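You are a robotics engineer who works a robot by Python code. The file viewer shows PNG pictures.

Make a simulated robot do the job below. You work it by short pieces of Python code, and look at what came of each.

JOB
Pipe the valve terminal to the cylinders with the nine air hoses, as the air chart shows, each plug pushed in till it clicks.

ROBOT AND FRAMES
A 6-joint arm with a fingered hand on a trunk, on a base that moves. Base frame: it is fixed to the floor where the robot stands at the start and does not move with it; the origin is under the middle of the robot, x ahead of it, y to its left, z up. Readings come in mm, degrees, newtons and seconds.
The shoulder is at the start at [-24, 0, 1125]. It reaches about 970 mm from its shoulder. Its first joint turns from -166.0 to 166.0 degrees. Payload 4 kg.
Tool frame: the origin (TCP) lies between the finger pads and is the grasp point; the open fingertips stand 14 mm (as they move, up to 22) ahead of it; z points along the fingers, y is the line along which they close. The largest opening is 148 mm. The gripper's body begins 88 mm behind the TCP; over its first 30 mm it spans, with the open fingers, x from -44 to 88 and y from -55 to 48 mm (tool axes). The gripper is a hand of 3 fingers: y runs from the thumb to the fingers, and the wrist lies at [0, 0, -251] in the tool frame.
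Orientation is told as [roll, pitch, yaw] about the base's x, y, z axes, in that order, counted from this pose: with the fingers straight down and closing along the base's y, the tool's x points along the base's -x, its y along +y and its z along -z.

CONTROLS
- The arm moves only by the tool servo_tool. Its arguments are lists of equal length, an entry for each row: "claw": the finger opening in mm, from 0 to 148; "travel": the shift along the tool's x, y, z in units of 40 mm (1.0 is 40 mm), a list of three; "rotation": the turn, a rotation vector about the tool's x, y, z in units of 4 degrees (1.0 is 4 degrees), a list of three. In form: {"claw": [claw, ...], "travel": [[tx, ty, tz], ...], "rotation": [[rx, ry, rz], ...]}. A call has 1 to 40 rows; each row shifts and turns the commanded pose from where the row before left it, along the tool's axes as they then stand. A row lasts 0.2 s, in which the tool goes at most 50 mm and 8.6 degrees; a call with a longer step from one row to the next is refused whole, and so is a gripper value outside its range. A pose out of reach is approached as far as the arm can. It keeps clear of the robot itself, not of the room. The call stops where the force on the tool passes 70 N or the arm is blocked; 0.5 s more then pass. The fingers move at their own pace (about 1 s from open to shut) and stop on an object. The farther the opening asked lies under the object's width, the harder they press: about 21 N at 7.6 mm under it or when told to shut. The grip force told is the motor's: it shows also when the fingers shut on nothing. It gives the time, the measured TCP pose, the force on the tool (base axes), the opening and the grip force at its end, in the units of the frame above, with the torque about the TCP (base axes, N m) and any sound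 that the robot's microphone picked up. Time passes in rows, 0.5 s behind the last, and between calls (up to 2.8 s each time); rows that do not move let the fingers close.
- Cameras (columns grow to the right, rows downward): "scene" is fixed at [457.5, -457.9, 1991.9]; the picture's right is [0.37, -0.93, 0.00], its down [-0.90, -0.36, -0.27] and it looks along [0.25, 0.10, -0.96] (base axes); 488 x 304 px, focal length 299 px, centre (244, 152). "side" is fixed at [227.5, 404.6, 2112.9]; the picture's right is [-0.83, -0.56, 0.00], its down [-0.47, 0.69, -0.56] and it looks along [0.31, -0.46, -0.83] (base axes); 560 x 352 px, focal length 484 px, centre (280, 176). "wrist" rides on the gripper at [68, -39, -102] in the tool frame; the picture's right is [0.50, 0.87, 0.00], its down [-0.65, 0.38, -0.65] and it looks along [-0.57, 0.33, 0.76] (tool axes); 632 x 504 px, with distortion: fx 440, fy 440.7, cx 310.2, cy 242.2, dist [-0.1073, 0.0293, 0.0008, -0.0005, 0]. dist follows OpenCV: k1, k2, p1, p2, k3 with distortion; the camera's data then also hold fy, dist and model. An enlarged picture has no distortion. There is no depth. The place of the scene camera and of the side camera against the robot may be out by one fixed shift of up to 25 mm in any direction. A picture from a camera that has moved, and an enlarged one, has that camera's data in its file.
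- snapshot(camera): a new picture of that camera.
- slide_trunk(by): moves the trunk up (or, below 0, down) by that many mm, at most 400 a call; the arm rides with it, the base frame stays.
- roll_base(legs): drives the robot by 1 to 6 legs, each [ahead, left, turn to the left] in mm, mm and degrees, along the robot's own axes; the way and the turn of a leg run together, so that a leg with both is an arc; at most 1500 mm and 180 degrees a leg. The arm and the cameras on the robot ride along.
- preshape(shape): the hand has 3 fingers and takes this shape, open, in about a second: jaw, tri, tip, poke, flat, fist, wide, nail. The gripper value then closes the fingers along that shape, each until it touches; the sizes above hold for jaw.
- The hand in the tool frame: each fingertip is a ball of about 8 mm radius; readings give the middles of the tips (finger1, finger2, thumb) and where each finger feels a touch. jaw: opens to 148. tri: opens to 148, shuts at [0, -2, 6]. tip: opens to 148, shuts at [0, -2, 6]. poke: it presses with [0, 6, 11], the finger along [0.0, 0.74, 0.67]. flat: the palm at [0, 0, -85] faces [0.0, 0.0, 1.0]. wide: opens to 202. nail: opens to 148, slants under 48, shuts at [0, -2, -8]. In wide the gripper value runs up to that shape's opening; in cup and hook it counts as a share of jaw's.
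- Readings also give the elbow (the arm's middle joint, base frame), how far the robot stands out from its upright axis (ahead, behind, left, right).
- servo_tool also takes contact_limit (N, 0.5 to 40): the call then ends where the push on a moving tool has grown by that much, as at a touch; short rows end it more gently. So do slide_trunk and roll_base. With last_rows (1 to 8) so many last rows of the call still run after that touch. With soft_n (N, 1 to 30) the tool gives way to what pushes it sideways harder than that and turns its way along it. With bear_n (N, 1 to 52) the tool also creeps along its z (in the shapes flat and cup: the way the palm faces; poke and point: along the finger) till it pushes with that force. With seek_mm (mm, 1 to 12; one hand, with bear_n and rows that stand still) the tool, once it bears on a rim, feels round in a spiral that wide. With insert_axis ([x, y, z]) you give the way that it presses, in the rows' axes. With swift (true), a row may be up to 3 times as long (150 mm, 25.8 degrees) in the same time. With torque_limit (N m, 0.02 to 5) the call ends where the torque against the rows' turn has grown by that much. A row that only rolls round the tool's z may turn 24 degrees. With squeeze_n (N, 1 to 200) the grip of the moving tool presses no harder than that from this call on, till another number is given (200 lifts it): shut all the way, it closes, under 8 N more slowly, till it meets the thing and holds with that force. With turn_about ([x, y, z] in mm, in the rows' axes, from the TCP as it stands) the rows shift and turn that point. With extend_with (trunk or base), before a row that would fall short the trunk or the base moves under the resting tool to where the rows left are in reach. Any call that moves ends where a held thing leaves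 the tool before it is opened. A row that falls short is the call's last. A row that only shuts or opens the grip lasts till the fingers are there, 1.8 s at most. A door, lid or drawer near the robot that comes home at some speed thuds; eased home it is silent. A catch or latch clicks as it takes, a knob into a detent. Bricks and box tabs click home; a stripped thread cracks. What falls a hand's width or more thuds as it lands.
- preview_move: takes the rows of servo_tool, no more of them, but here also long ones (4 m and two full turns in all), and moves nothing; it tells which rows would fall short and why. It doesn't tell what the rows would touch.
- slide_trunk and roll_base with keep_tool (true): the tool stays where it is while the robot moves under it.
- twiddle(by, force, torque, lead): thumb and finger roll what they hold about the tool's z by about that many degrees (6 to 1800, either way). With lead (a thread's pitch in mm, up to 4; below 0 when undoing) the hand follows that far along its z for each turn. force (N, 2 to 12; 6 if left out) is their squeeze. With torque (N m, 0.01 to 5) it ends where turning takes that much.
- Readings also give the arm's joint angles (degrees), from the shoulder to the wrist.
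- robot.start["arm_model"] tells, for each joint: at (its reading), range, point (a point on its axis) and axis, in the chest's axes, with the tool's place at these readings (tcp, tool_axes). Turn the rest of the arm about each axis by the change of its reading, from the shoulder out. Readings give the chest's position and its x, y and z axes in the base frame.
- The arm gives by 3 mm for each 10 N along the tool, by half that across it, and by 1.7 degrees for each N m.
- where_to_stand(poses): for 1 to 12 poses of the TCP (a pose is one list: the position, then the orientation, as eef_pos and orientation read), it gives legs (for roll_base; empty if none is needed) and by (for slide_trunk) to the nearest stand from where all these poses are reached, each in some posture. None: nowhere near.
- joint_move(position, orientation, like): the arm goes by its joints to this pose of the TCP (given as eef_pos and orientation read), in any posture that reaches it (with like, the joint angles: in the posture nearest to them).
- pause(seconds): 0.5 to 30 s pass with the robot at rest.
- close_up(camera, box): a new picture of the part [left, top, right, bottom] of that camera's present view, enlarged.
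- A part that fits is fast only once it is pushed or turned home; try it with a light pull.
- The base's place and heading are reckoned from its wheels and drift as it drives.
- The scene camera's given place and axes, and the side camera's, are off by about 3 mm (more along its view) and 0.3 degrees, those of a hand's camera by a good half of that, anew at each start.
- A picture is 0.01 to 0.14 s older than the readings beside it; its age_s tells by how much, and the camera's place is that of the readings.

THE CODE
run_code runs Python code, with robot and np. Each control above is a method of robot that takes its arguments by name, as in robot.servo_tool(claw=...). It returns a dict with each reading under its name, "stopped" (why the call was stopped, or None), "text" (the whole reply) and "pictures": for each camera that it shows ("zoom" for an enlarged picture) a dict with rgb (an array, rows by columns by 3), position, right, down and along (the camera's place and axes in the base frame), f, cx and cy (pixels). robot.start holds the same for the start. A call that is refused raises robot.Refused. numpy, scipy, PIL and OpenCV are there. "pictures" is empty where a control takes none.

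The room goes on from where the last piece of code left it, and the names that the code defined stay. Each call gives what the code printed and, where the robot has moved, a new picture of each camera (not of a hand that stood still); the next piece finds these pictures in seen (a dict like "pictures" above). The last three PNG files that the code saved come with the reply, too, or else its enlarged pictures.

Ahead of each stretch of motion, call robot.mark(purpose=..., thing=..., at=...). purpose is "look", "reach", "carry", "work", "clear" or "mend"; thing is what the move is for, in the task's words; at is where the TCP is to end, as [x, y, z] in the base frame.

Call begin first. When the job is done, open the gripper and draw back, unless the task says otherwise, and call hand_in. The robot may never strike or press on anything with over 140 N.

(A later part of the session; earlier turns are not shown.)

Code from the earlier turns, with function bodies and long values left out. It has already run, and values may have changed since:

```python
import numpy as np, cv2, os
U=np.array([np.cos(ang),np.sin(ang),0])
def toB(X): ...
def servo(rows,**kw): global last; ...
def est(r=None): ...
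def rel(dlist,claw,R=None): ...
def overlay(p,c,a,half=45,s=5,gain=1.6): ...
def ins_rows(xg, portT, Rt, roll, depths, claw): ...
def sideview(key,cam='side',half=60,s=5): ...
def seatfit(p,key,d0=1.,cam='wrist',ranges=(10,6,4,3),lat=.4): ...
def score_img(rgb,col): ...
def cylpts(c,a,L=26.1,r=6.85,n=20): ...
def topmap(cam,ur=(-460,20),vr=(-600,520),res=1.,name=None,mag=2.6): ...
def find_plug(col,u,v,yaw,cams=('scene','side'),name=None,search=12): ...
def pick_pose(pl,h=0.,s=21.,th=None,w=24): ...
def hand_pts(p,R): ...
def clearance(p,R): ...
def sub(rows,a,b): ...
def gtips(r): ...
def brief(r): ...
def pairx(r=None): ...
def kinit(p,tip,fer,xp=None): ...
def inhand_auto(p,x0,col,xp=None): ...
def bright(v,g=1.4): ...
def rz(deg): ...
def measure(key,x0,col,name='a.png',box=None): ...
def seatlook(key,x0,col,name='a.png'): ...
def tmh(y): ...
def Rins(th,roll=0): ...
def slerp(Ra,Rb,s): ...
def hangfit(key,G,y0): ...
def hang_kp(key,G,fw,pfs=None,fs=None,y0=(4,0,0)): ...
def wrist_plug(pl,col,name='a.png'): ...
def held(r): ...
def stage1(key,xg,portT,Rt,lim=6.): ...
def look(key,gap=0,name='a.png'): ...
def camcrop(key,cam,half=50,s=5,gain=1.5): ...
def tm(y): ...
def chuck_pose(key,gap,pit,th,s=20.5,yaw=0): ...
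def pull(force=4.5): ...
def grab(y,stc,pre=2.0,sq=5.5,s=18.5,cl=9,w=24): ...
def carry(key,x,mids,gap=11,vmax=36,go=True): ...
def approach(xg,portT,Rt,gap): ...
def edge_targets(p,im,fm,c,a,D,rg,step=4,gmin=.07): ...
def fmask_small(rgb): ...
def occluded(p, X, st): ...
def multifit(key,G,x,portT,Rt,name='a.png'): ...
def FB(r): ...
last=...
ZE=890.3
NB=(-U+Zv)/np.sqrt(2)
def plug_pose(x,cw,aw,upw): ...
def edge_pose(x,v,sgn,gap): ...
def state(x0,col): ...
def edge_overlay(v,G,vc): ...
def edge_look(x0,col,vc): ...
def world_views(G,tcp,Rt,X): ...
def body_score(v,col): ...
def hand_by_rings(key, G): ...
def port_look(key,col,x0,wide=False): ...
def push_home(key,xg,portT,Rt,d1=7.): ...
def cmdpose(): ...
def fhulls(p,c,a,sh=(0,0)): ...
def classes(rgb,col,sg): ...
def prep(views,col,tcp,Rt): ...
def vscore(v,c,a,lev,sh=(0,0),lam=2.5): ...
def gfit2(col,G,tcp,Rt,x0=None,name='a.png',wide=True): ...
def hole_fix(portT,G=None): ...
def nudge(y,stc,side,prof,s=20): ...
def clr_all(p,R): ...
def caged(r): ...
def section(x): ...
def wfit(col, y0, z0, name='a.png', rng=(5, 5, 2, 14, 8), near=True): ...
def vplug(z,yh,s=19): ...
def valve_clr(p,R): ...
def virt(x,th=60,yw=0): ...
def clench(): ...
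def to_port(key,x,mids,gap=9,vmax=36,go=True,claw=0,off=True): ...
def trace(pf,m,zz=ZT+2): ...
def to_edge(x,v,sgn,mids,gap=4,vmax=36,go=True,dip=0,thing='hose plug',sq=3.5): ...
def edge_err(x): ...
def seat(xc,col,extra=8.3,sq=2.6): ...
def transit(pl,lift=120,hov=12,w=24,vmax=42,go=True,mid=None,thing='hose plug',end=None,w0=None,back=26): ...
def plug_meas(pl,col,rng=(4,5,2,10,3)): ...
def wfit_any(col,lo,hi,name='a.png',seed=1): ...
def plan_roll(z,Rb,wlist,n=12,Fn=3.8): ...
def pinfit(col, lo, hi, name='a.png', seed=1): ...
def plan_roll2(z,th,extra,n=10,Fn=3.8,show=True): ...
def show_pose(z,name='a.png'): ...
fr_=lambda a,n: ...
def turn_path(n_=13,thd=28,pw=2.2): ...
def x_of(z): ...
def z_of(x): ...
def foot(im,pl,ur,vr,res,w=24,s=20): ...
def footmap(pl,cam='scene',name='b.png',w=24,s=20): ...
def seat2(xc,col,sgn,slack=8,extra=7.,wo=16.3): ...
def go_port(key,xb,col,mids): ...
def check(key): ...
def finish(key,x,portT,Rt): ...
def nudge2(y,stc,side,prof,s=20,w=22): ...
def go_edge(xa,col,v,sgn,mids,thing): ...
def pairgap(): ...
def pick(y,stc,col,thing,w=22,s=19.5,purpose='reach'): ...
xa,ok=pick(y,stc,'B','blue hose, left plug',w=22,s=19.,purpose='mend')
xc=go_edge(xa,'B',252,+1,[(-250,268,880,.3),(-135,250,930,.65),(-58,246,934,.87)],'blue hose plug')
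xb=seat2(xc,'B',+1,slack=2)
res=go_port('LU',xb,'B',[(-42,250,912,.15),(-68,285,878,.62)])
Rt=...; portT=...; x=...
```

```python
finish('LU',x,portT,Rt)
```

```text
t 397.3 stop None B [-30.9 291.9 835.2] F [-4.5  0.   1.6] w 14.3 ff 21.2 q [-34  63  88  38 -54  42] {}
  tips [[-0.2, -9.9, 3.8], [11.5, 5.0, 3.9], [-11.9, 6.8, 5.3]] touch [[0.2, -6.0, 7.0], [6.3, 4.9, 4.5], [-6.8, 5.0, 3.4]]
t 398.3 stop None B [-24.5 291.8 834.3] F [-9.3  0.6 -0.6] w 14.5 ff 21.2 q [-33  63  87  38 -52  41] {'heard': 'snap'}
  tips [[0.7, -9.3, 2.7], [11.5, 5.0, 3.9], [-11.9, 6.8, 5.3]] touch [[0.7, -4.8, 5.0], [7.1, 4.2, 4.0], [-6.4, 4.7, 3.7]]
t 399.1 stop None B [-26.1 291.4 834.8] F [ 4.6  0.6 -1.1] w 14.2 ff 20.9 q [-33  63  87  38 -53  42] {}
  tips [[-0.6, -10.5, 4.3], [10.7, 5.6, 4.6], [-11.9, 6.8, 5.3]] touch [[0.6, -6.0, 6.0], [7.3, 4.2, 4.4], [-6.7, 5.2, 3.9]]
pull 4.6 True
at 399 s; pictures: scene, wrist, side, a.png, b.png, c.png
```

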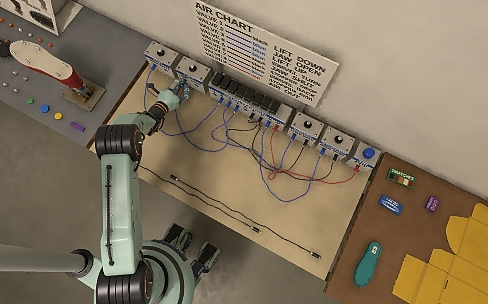

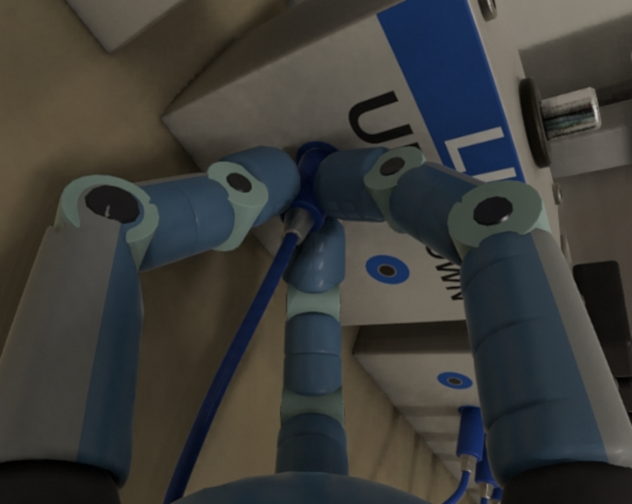

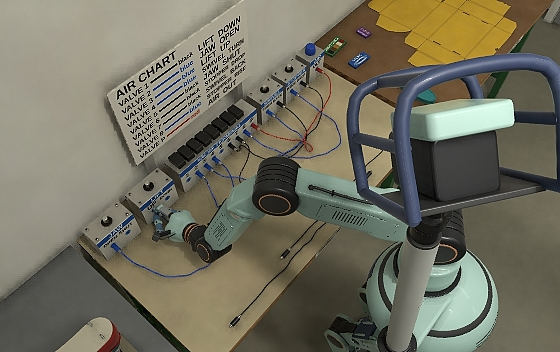

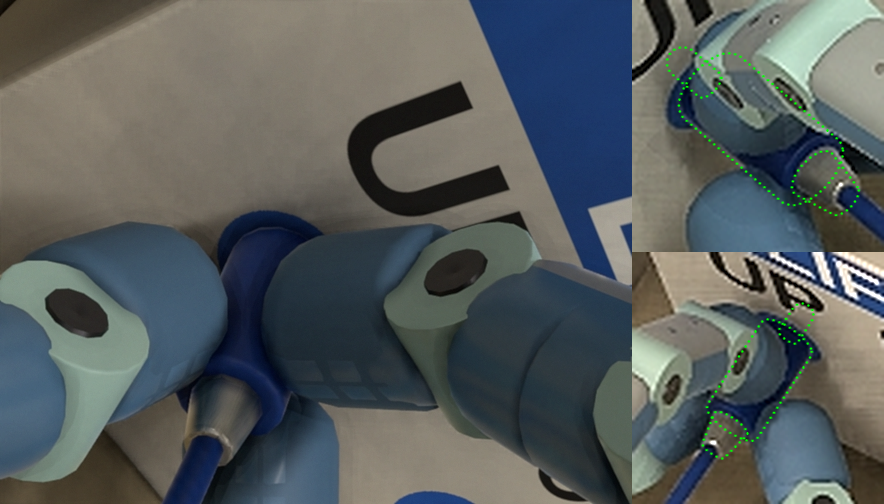

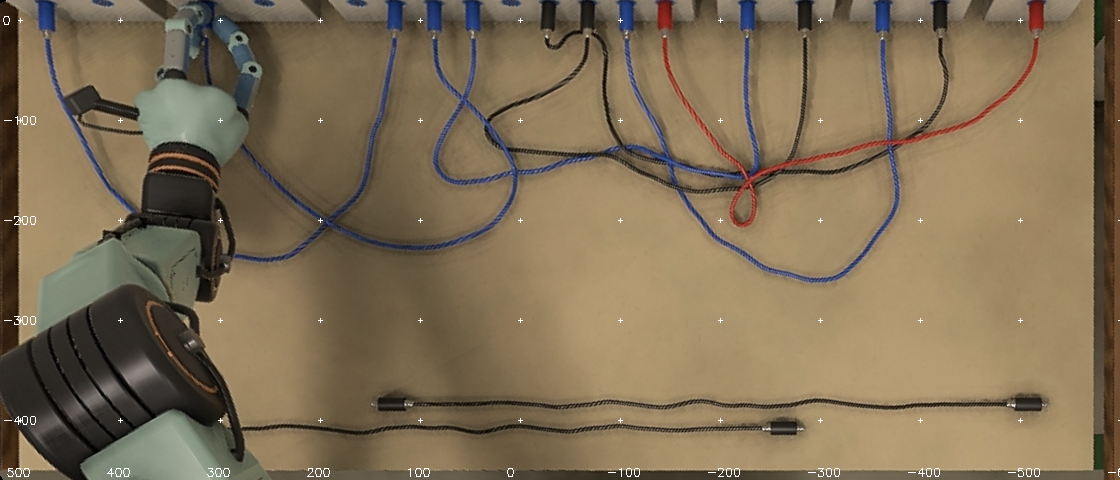

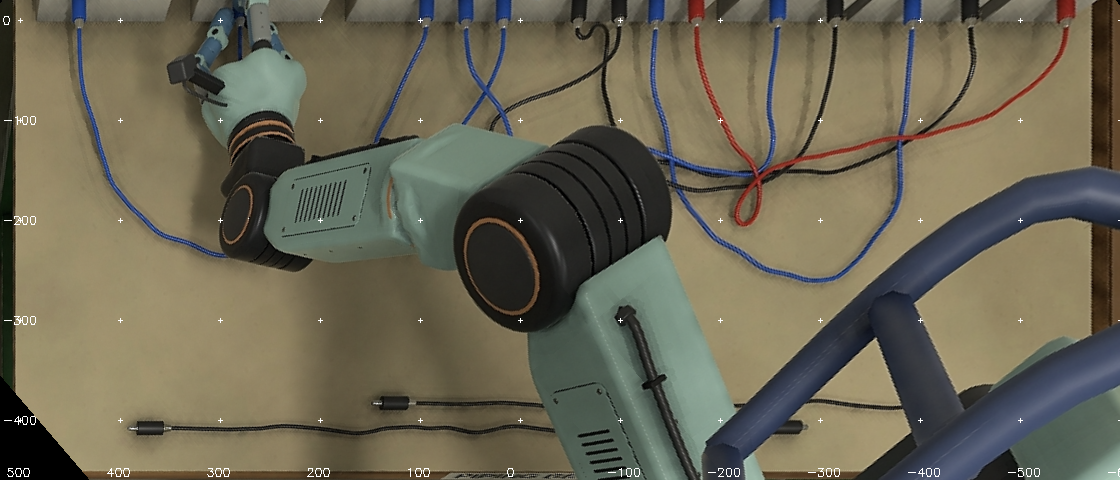

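```python
pl=find_plug('K',-382,-509,-88,name='a.png',search=8,cams=('scene',));print(pl)
footmap(pl,w=22)
transit(pl,hov=13,w=22,w0=21,back=32,go=False);
```

```text
scene [-383.2 -507.6  -89.8] fill 0.42 edge [-384.2 -506.4  -90.1] [0.28, 0.26, 0.04] [7, 24, 4]
[-384.19 -506.38  -90.09]
26 jmin [-36.  38.  87.  39. -61.  40.   0.] jmax [ 38.  63. 132.  70. -48.  61.   0.] dq [5. 5. 6. 8. 3. 2. 0.] clear 50 59
at 399 s; pictures: a.png, b.png
```

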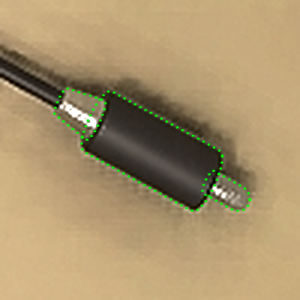

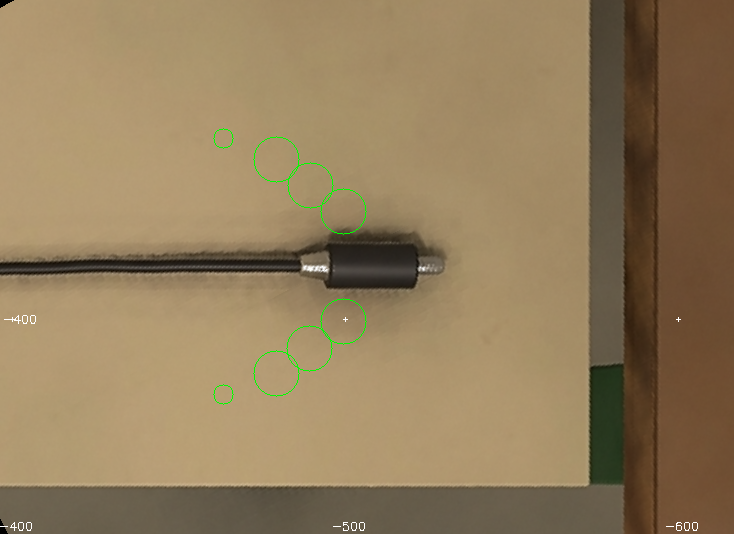

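```python
robot.mark(purpose='clear',thing='blue hose plug in LIFT UP',at=(est()[0]-U*32).tolist())
transit(pl,hov=13,w=22,w0=21,back=32,thing='black hose, right plug')
y,stc=plug_meas(pl,'K');print(y)
```

```text
26 jmin [-36.  38.  87.  39. -61.  40.   0.] jmax [ 38.  63. 132.  70. -48.  61.   0.] dq [5. 5. 6. 8. 3. 2. 0.] clear 50 59
t 404.8 stop None B [-384.7 -496.   816.7] F [ 0.4 -0.4  0.1] w 20.7 ff 0.0 q [ 38  52 114  55 -48  56] {}
  tips [[0.0, -18.6, 5.9], [17.0, 9.0, 6.1], [-16.4, 9.9, 6.3]] touch []
[-384.6 -495.9  816.1] [-384.2 -498.6  813. ]
wfit [-384.7 -507.9  787.4  -88.     3.6] 289
[-384.66 -507.87  -87.97    0.54]
at 405 s; pictures: scene, wrist, side, a.png
```

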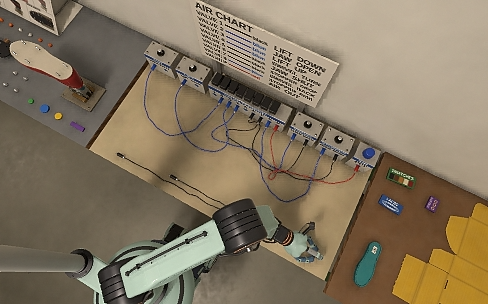

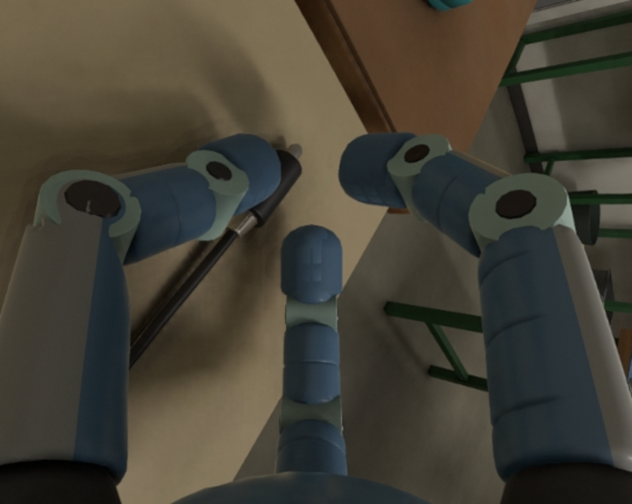

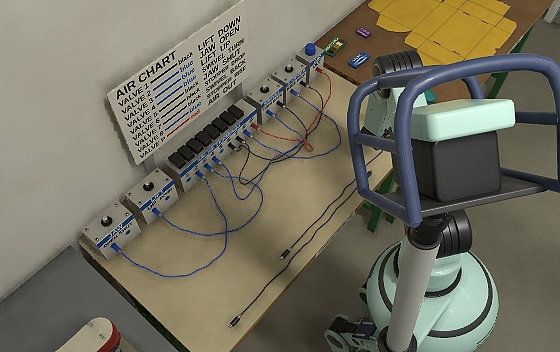

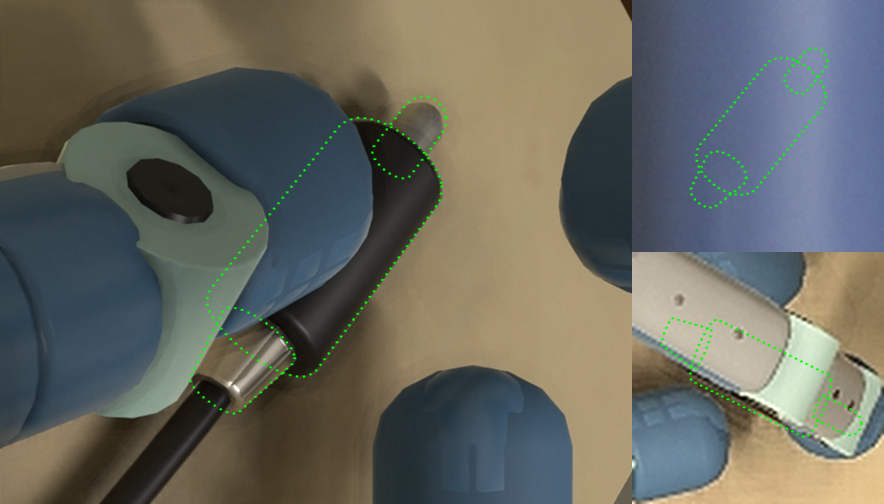

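```python
xa,ok=pick(y,stc,'K','black hose, right plug',w=22,s=19.)
mids=[(-335,-475,880,.25),(-160,-415,935,.6),(-56,-384,934,.87)]
to_edge(virt(xa,58,0),-390,-1,mids,gap=4.5,go=False)
```

```text
t 406.2 stop None B [-383.  -501.7  798.5] F [1.7 0.1 7.6] w 21.0 ff 0.2 q [ 39  55 113  50 -49  58] {}
  tips [[0.0, -18.6, 5.9], [18.2, 8.5, 6.5], [-14.9, 9.0, 5.6]] touch [None, [20.1, 14.8, 11.0], [-12.9, 13.0, 14.0]]
t 407.0 stop None B [-383.8 -501.8  796.5] F [2.5 0.1 7.9] w 19.4 ff 4.7 q [ 39  55 113  50 -49  58] {}
  tips [[0.1, -10.4, 3.3], [14.1, 5.7, 4.7], [-11.8, 7.5, 4.5]] touch [None, [7.7, 7.8, 5.2], [-9.5, 10.3, 10.1]]
inhand [ 1.54  4.71 10.68 55.64 -1.55] sd [0.28 0.2  0.46 0.65 0.46] [0.4, 0.38, 0.37] [12, 26, 24] tip [ 0.93 -7.89 29.12]
  pair up 1.9 s 19.1; third up 16.7 s 10.5
plug(u,z-ZE) [-384.2, -103.3] tips [[-382.8, -86.5], [-397.0, -100.8], [-371.1, -102.1]] angle,dist [(84, 16.7), (13, 12.7), (4, 13.6)]
pinch ok True 26.0
15 jmin [ 14.  40.  71.  51. -48.  57.   0.] jmax [ 39.  60. 118.  77. -44.  66.   0.] dq [3. 4. 7. 4. 1. 4. 0.] clear [109, 79, 47, 16, -6, -10] valves 79
at 407 s; pictures: scene, wrist, side, b.png
```

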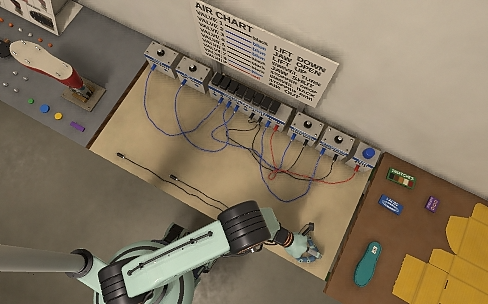

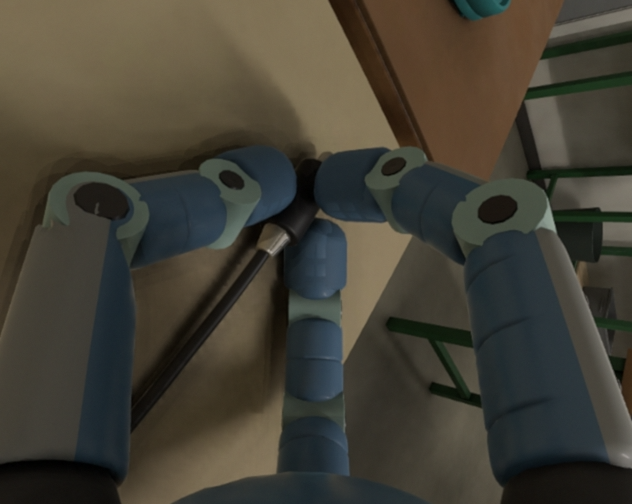

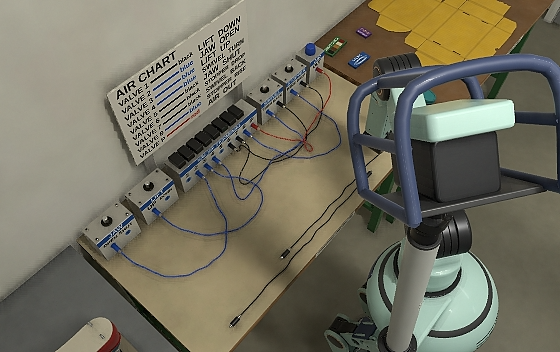

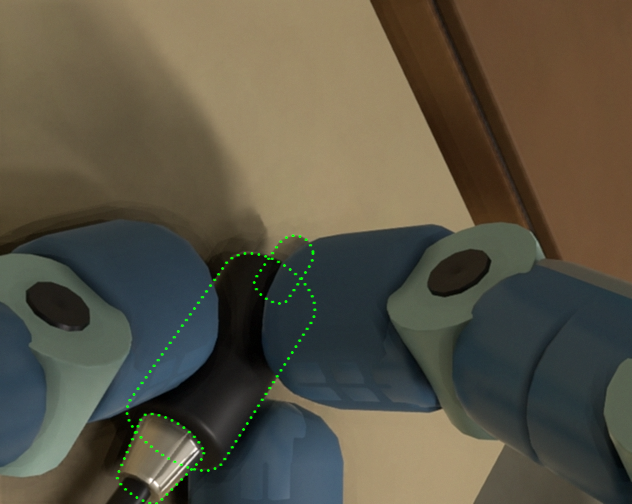

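```python
xc=go_edge(xa,'K',-390,-1,mids,'black hose plug')
```

```text
15 jmin [ 14.  40.  71.  51. -48.  57.   0.] jmax [ 39.  60. 118.  77. -44.  66.   0.] dq [3. 4. 7. 4. 1. 4. 0.] clear [109, 79, 47, 16, -6, -10] valves 79
t 410.4 stop None B [ -12.7 -383.8  906.2] F [ 0.8 -0.2  0. ] w 14.3 ff 2.7 q [ 14  60  70  78 -47  65] {}
  tips [[0.5, -9.8, 4.4], [13.3, 7.6, 5.9], [-12.3, 7.0, 5.1]] touch [None, [6.7, 7.9, 6.0], [-5.4, 7.6, 6.7]]
[ -12.5 -384.4  906.9] [ -13.8 -383.4  906.5]
inhand [ 1.08  5.5  12.76 52.14 -2.9 ] sd [0.26 0.2  0.44 0.65 0.47] [0.68, 0.46, 0.33] [15, 27, 27] tip [-0.05 -8.19 30.37]
  pair up 3.0 s 19.8; third up 17.2 s 10.2
gap 2.2 lat 1.8 dir [-0.03 -0.99  0.1 ]
plug(u,z-ZE) [-5.2, 7.7] tips [[-17.0, 20.4], [-15.1, 0.4], [2.4, 19.1]] angle,dist [(86, 17.2), (14, 12.1), (12, 14.2)]
[1.6 1.5 3. ]
at 410 s; pictures: scene, wrist, side, a.png
```

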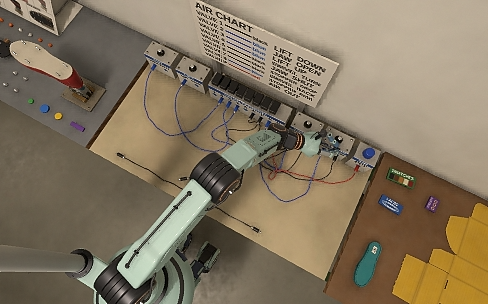

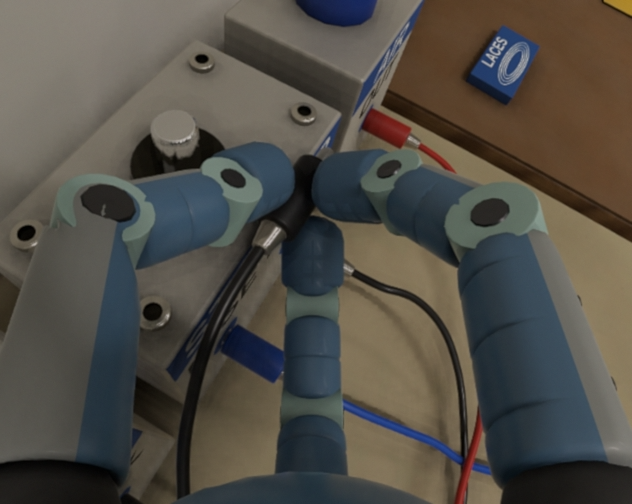

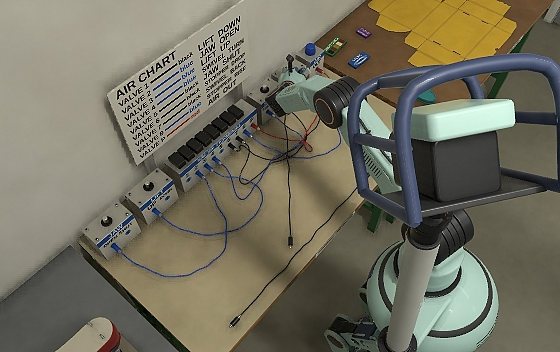

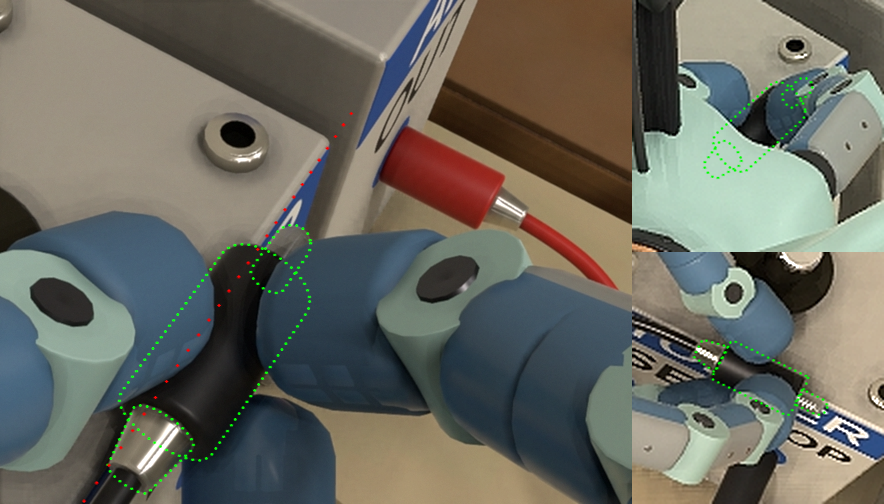

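```python
xb=seat2(xc,'K',-1,slack=8,extra=7.4)
```

```text
t 412.3 stop None B [  -5.9 -377.   898.4] F [-2.   1.4  2.6] w 17.0 ff 2.6 q [ 13  62  68  79 -47  65] {}
  tips [[0.2, -14.2, 4.5], [12.5, 5.9, 5.2], [-12.3, 7.0, 5.1]] touch [[-0.4, -10.3, 10.5], [6.5, 5.3, 4.1], [-5.8, 4.9, 4.1]]
wfit [  -3.7 -386.9  895.4  -89.     3. ] 706 touch s [np.float64(7.7), np.float64(22.0), np.float64(21.1)] dir [ 0.02 -1.    0.05] in hand [ 0.6 -1.7  9.9] [-0.05 -0.56  0.83]
[ 0.6 -1.7  9.9 56.2 -2.9]
plug(u,z-ZE) [-3.7, 5.1] tips [[-13.0, 15.0], [-9.4, -6.0], [8.8, 10.9]] angle,dist [(87, 13.4), (-16, 12.1), (-21, 14.2)]
at 412 s; pictures: scene, wrist, side, a.png
```

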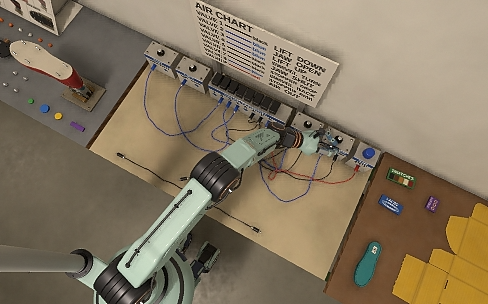

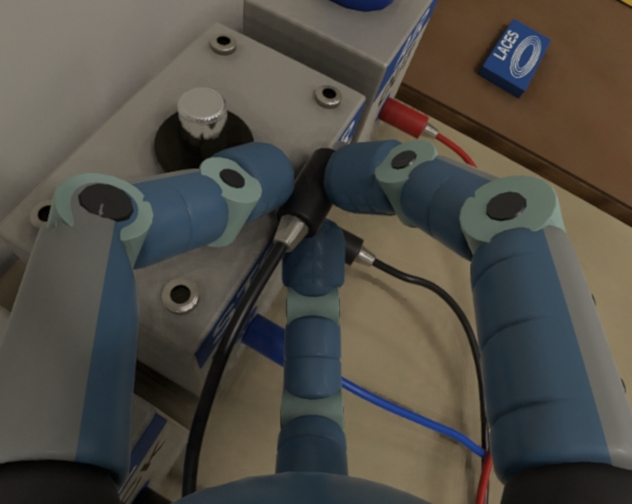

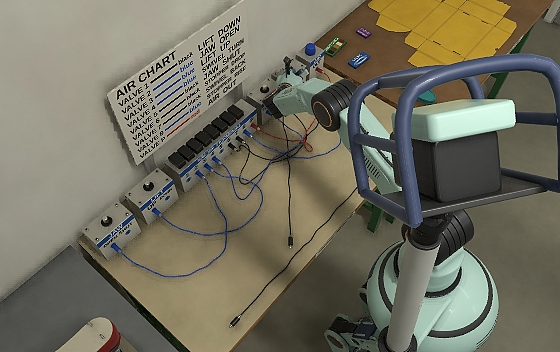

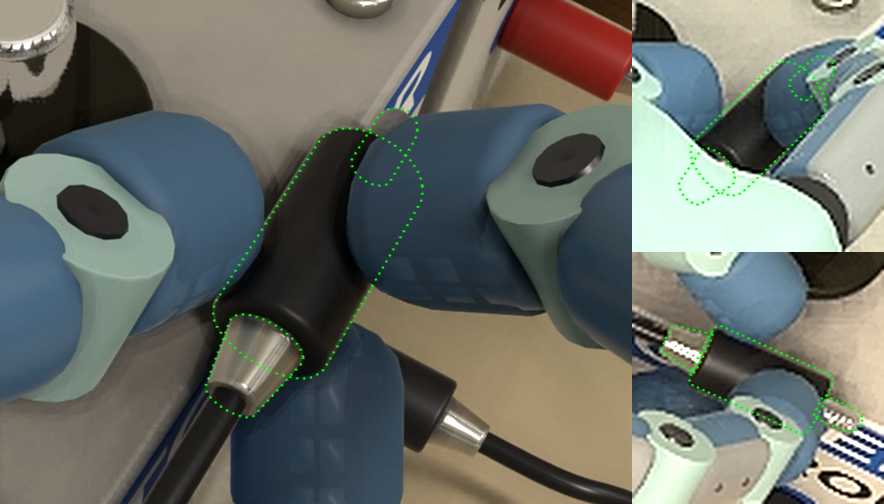

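```python
def refit(col,x0,w=(5,6,5,18,12)):
    p,R=est();sv=last['touch'];z0=z_of(x0)
    last['touch']=[t if t is not None and not(toB(p+R@np.array(t))[2]<ZE-1.5 and toB(p+R@np.array(t))[0]>-2) else None for t in sv]
    z1=wfit_any(col,z0-np.array(w),z0+np.array(w));last['touch']=sv;xb=x_of(z1);print(xb.round(1));section(xb);return xb
robot.mark(purpose='work',thing='black hose plug (seat it in the fingers)',at=(est()[0]-NB*1.6).tolist())
r=servo(rel([-NB*.9,-NB*.7,[0,0,0],[0,0,0]],[17,17,9,9]),squeeze_n=2.5)
xb=refit('K',xb)
```

```text
t 413.4 stop None B [  -5.1 -377.7  896.4] F [-2.   0.7  1.9] w 16.2 ff 2.4 q [ 13  62  68  79 -47  64] {}
  tips [[-0.7, -15.9, 5.5], [12.5, 5.9, 5.2], [-12.3, 6.7, 5.4]] touch [[0.0, -11.9, 9.9], [6.6, 3.2, 4.6], [-6.6, 4.7, 3.9]]
wfit [  -3.5 -387.6  894.8  -89.4    3.1] 725 touch s [np.float64(8.3), np.float64(21.5), np.float64(22.3)] dir [ 0.01 -1.    0.05] in hand [ 0.2 -3.5 10. ] [-0.05 -0.56  0.83]
[ 0.2 -3.5 10.  55.9 -2.7]
plug(u,z-ZE) [-3.5, 4.5] tips [[-11.9, 14.3], [-8.4, -8.0], [9.8, 9.0]] angle,dist [(85, 12.8), (-21, 12.9), (-26, 14.2)]
at 413 s; pictures: scene, wrist, side, a.png
```

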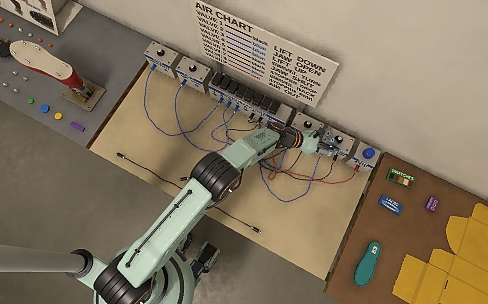

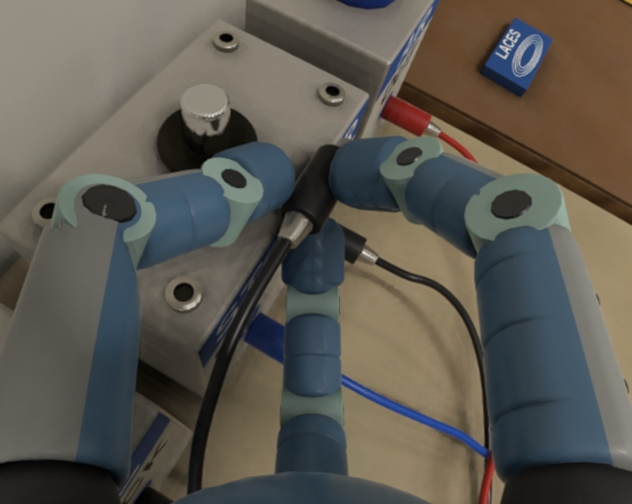

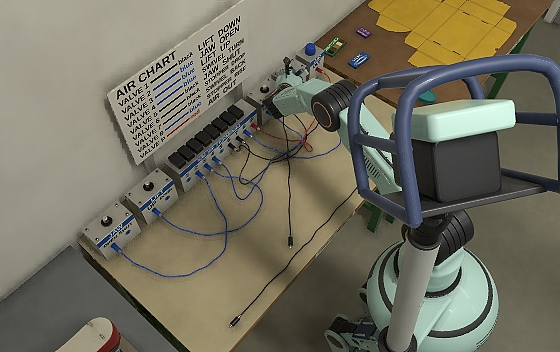

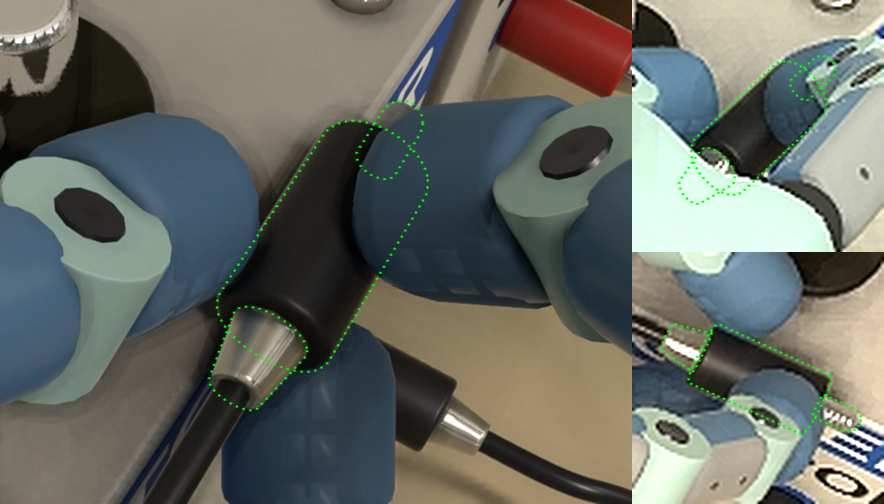

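```python
res=go_port('1',xb,'K',[(-44,-355,914,.1),(-90,-130,912,.5),(-86,50,902,.8),(-72,132,868,.93)])
if res: x,portT,Rt=res
```

```text
t 414.5 stop None B [  -6.  -379.2  898.6] F [-1.8 -0.3  3.5] w 16.3 ff 16.1 q [ 13  62  68  79 -48  64] {}
  tips [[-2.4, -14.6, 4.6], [9.9, 4.1, 4.1], [-10.2, 6.2, 3.9]] touch [[-1.4, -10.8, 8.8], [6.6, 2.4, 3.2], [-5.9, 3.6, 3.0]]
22 jmin [-24.  48.  68.  25. -73.  52.   0.] jmax [ 13.  62. 119.  79. -47.  83.   0.] dq [ 3.  4. 10. 10.  4.  7.  0.] clear [-10, -10, -10, -10, 10, 27, 39, 46, 53, 58, 64, 68, 71, 72, 71, 70, 68, 65, 56, 45, 29, 21] 28 valves 33
t 419.3 stop None B [-41.3 149.5 832. ] F [-0.6  0.4 -0.5] w 15.0 ff 14.4 q [-22  59 103  25 -63  52] {}
  tips [[0.0, -11.8, 4.1], [10.1, 4.7, 3.6], [-11.3, 6.3, 5.2]] touch [[-0.8, -6.9, 5.1], [4.8, 3.5, 3.4], [-7.4, 3.8, 4.3]]
rings []
gfit2 [-0.9 -2.4  8.6 70.9 -0.3] z [ 0.2 -0.7  4.6 70.9 -0.3 -0.3  0.8 -0.1  0.6] score 597 finger s [14.2, 20.1, 19.0] tip [-1.  -9.8 29.7]
port-tip [10.22 -1.86 -2.51] dir [ 1.   -0.02  0.01]
hole off [1.21 0.43] axes [6.  7.6]
plug(u,z-ZE) [-32.5, -58.8] tips [[-33.9, -48.5], [-39.8, -63.9], [-38.2, -66.2]] angle,dist [(85, 10.3), (-25, 12.1), (-34, 12.6)]
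at 420 s; pictures: scene, wrist, side, a.png
```

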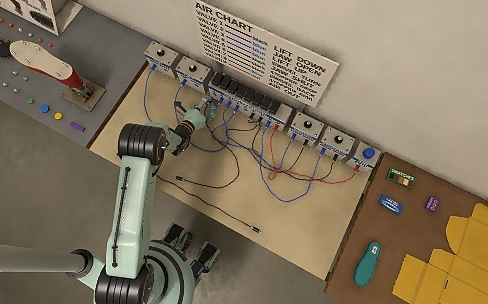

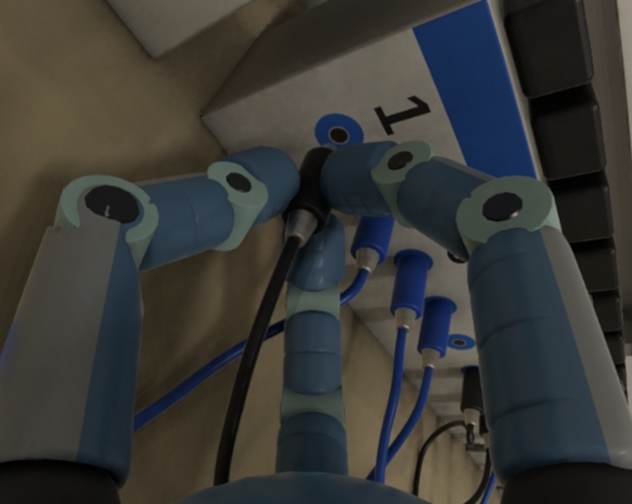

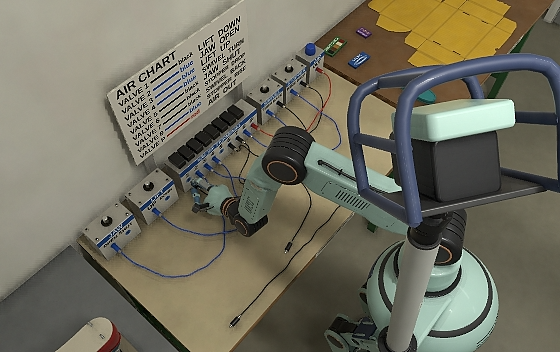

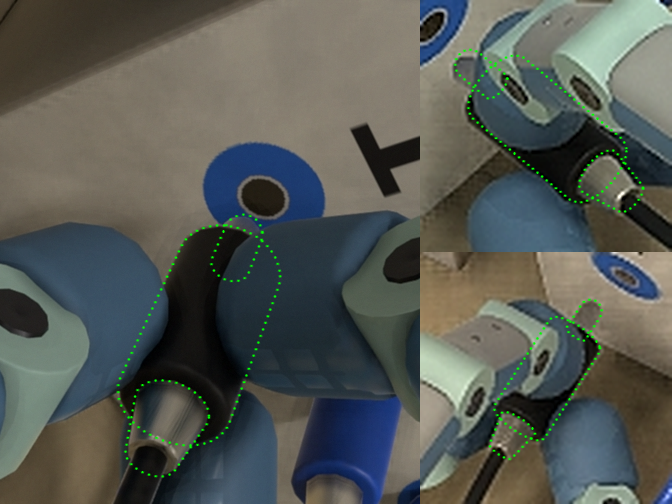

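```python
finish('1',x,portT,Rt)
```

```text
t 421.1 stop None B [-28.8 147.  831.3] F [-7.7  0.3  0.3] w 14.5 ff 21.0 q [-20  59 101  23 -60  52] {}
  tips [[0.0, -11.8, 4.1], [10.1, 4.7, 3.6], [-11.0, 5.8, 4.6]] touch [[-1.2, -7.9, 5.8], [4.8, 2.4, 4.3], [-7.0, 4.0, 4.0]]
t 422.0 stop None B [-24.3 147.2 831.6] F [-11.8   1.9   2.9] w 14.5 ff 21.0 q [-20  59 100  23 -59  51] {'heard': 'snap'}
  tips [[0.0, -11.8, 4.1], [10.1, 4.7, 3.6], [-11.0, 5.8, 4.6]] touch [[-0.8, -7.5, 6.6], [5.2, 4.8, 3.9], [-7.1, 4.2, 3.7]]
t 423.0 stop None B [-25.3 147.1 830.5] F [4.2 0.7 2.1] w 14.0 ff 20.9 q [-20  59 100  23 -60  52] {}
  tips [[0.0, -11.8, 4.1], [10.0, 3.8, 5.3], [-11.0, 5.8, 4.6]] touch [[-1.6, -9.0, 6.2], [5.9, 2.5, 4.2], [-7.0, 5.2, 4.5]]
pull 4.2 True
at 423 s; pictures: scene, wrist, side, a.png, b.png, c.png
```

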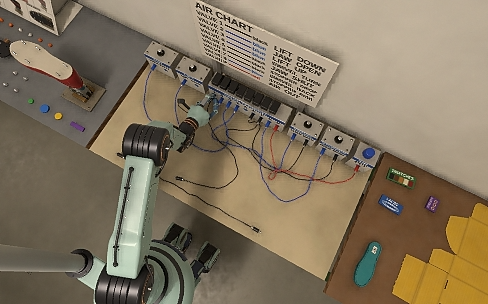

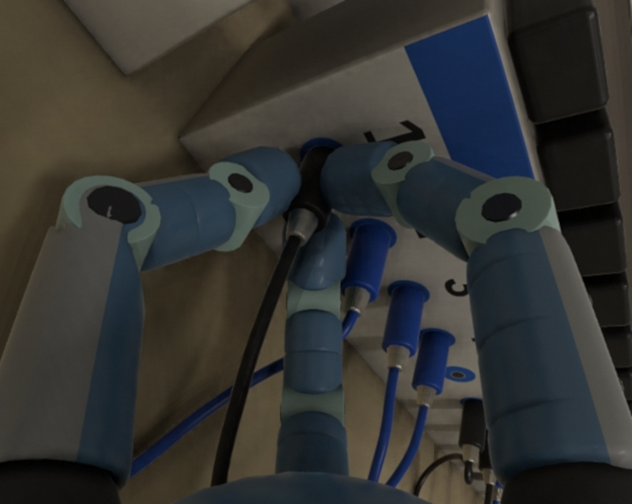

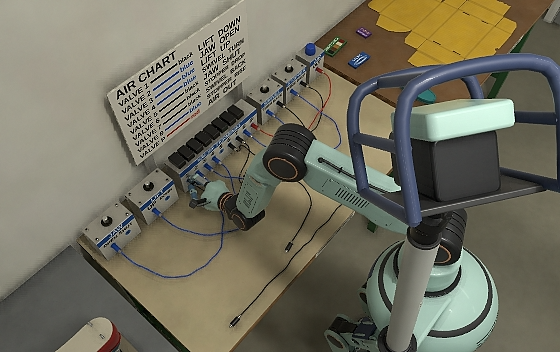

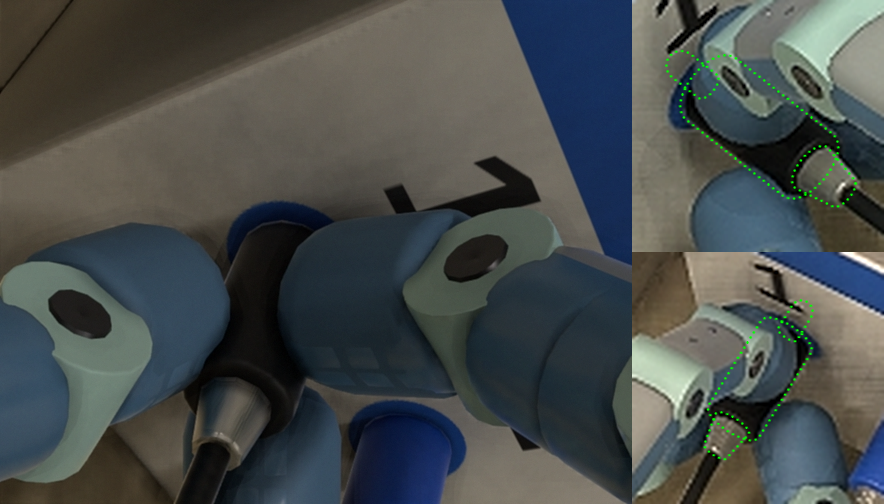

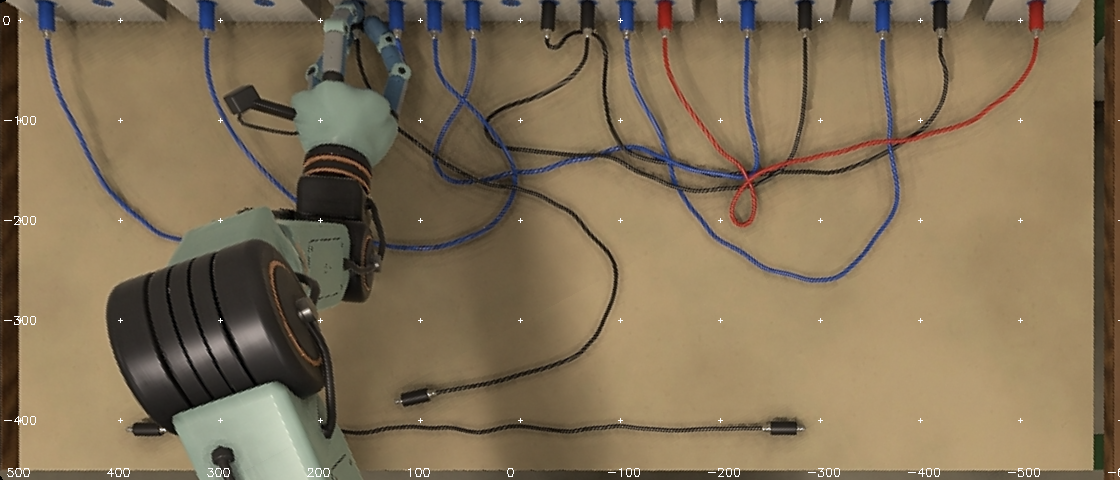

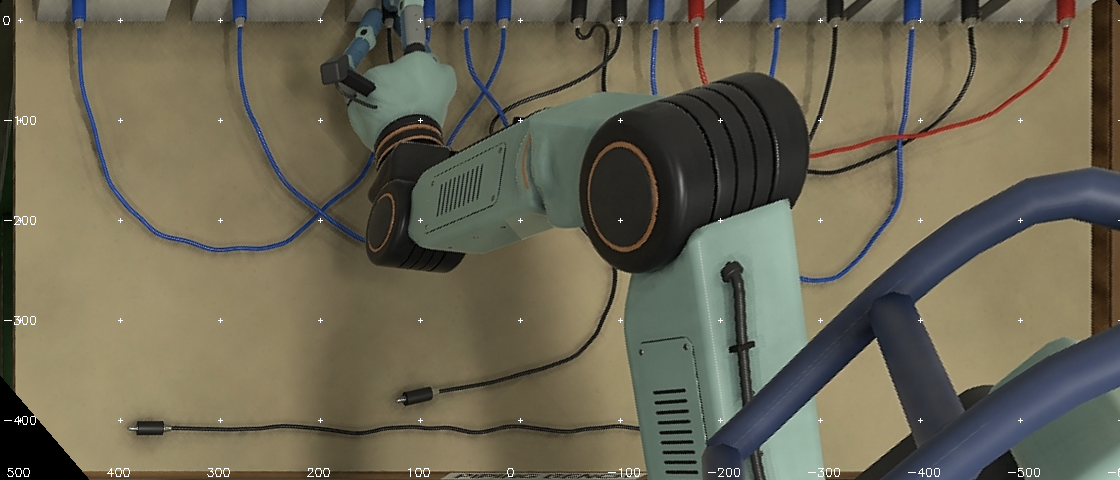

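```python
pl=find_plug('K',-376,105,101,name='a.png',search=8);print(pl)
footmap(pl,w=22)
transit(pl,hov=13,w=22,w0=21,back=32,go=False);
```

```text
scene [-376.1  104.1  103.2] fill 0.12 edge [-377.1  103.3  102.8] [0.59, 0.34, 0.18] [4, 20, 4]
side [-377.1  105.   102. ] fill 0.6 edge [-377.1  104.9  102.8] [0.21, 0.36, 0.99] [5, 30, 7]
[-377.09  104.89  102.85]
18 jmin [ -21.   40.  100. -116.  -64.   52.    0.] jmax [ 12.  59. 124.  23. -57.  67.   0.] dq [ 4.  6.  6. 13.  3.  3.  0.] clear 48 64
at 423 s; pictures: a.png, b.png
```

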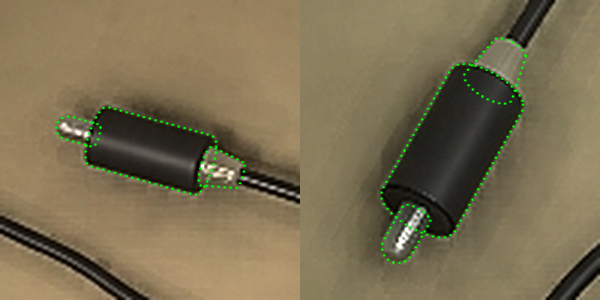

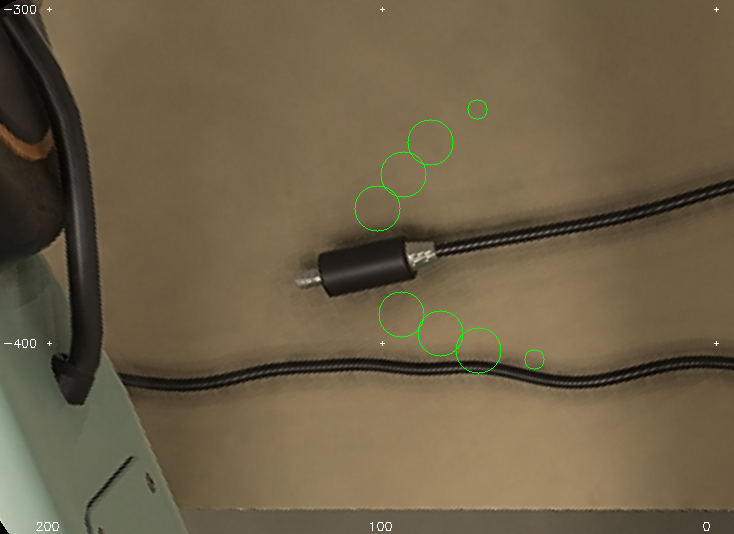

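```python
robot.mark(purpose='clear',thing='black hose plug in port 1',at=(est()[0]-U*32).tolist())
transit(pl,hov=13,w=22,w0=21,back=32,thing='black hose, left plug',end=pick_pose(pl,14,s=20,th=52,w=22))
y,stc=plug_meas(pl,'K',rng=(4,5,2,14,3));print(y)
```

```text
18 jmin [ -21.   38.  100. -116.  -64.   52.    0.] jmax [ 11.  59. 125.  23. -55.  68.   0.] dq [ 4.  6.  6. 12.  3.  3.  0.] clear 48 63
t 427.0 stop None B [-376.1   98.4  815.2] F [ 0.2 -0.1  0.6] w 21.4 ff 0.0 q [  10   47  123 -116  -55   63] {}
  tips [[-0.8, -18.1, 6.3], [17.2, 9.2, 6.0], [-16.6, 9.2, 5.8]] touch []
[-376.5   98.5  815. ] [-375.5   98.   813.6]
wfit [-376.7  104.3  786.4  103.3    1.2] 540
[-376.72  104.34  103.32   -0.42]
at 427 s; pictures: scene, wrist, side, a.png
```

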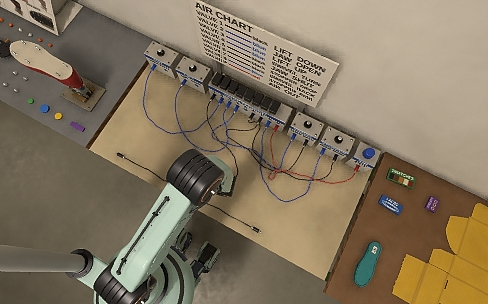

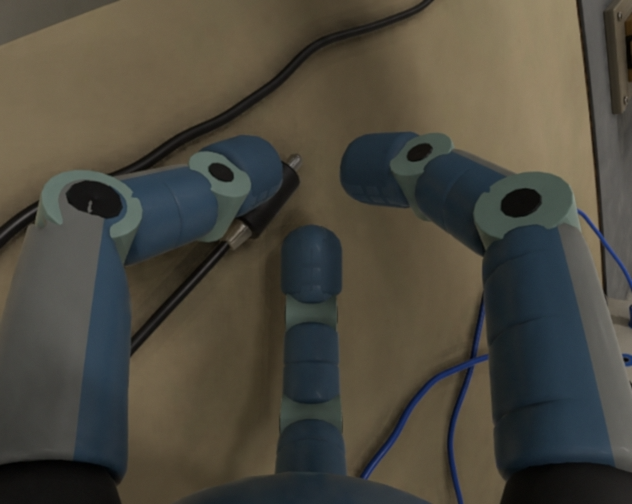

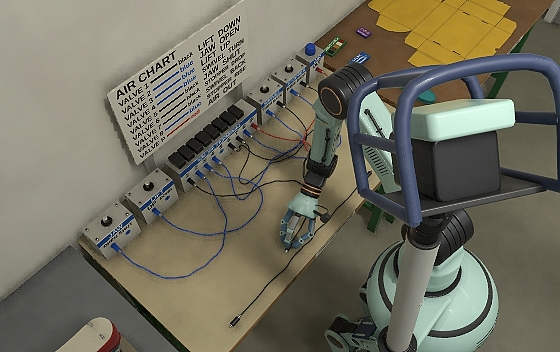

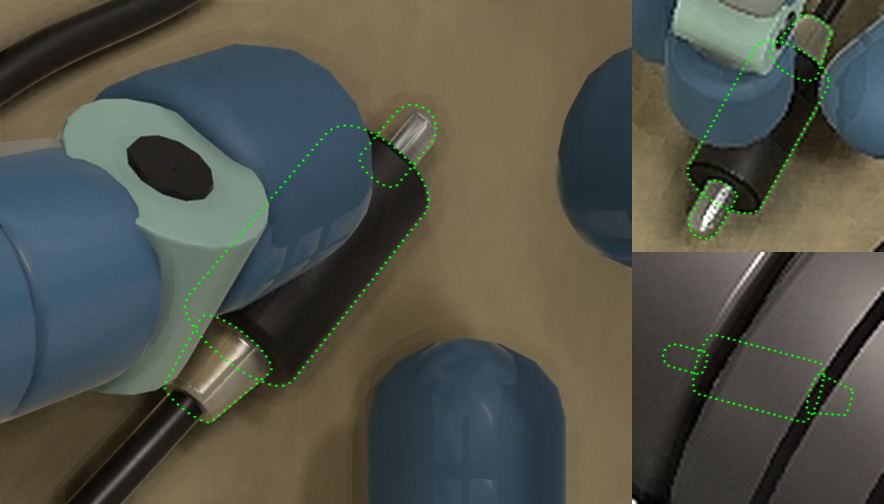

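```python
y2=nudge2(y,stc,-1,[(1,7,52),(4,4.5,52),(9,4.5,54),(13,4.5,56)])
y,stc=plug_meas(y2,'K',rng=(5,5,2,18,3));print(y2,y)
if np.linalg.norm(y[:2]-y2[:2])<4.5 and abs(y[2]-y2[2])<11:
    xa,ok=pick(y,stc,'K','black hose, left plug',w=22,s=19.)
```

```text
t 428.4 stop None B [-361.7   98.6  804.2] F [0.7 0.7 0.6] w 22.1 ff 0.2 q [  11   52  117 -117  -59   64] {}
  tips [[-0.8, -18.1, 6.3], [17.2, 9.2, 6.0], [-16.2, 9.3, 6.0]] touch []
wfit [-365.8  106.7  786.7   96.4    1. ] 748
[-366.02  106.88  103.32] [-365.85  106.74   96.35   -0.17]
t 429.5 stop None B [-365.5  100.2  800.9] F [-0.9  0.   3. ] w 22.5 ff 0.0 q [  12   52  121 -109  -57   59] {}
  tips [[-0.8, -18.1, 6.3], [17.2, 9.2, 6.0], [-16.2, 9.3, 6.0]] touch [None, None, [-14.5, 14.6, 14.7]]
t 430.6 stop None B [-365.1   99.8  797.5] F [-1.3 -0.5  4.1] w 19.0 ff 4.4 q [  12   52  121 -109  -57   59] {}
  tips [[0.3, -11.6, 3.4], [12.8, 6.8, 5.6], [-13.1, 7.2, 4.0]] touch [None, [7.0, 7.3, 5.2], [-9.9, 10.2, 10.4]]
inhand [ 0.37  4.47 10.82 56.49  0.47] sd [0.24 0.18 0.39 0.62 0.39] [1.38, 0.44, 0.05] [11, 32, 25] tip [ 0.55 -7.86 29.44]
  pair up 1.2 s 19.4; third up 17.5 s 10.3
plug(u,z-ZE) [-364.5, -102.7] tips [[-364.9, -85.2], [-351.5, -101.7], [-377.1, -101.2]] angle,dist [(90, 17.5), (4, 12.5), (6, 13.5)]
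pinch ok True 26.0
at 431 s; pictures: scene, wrist, side, a.png, b.png
```

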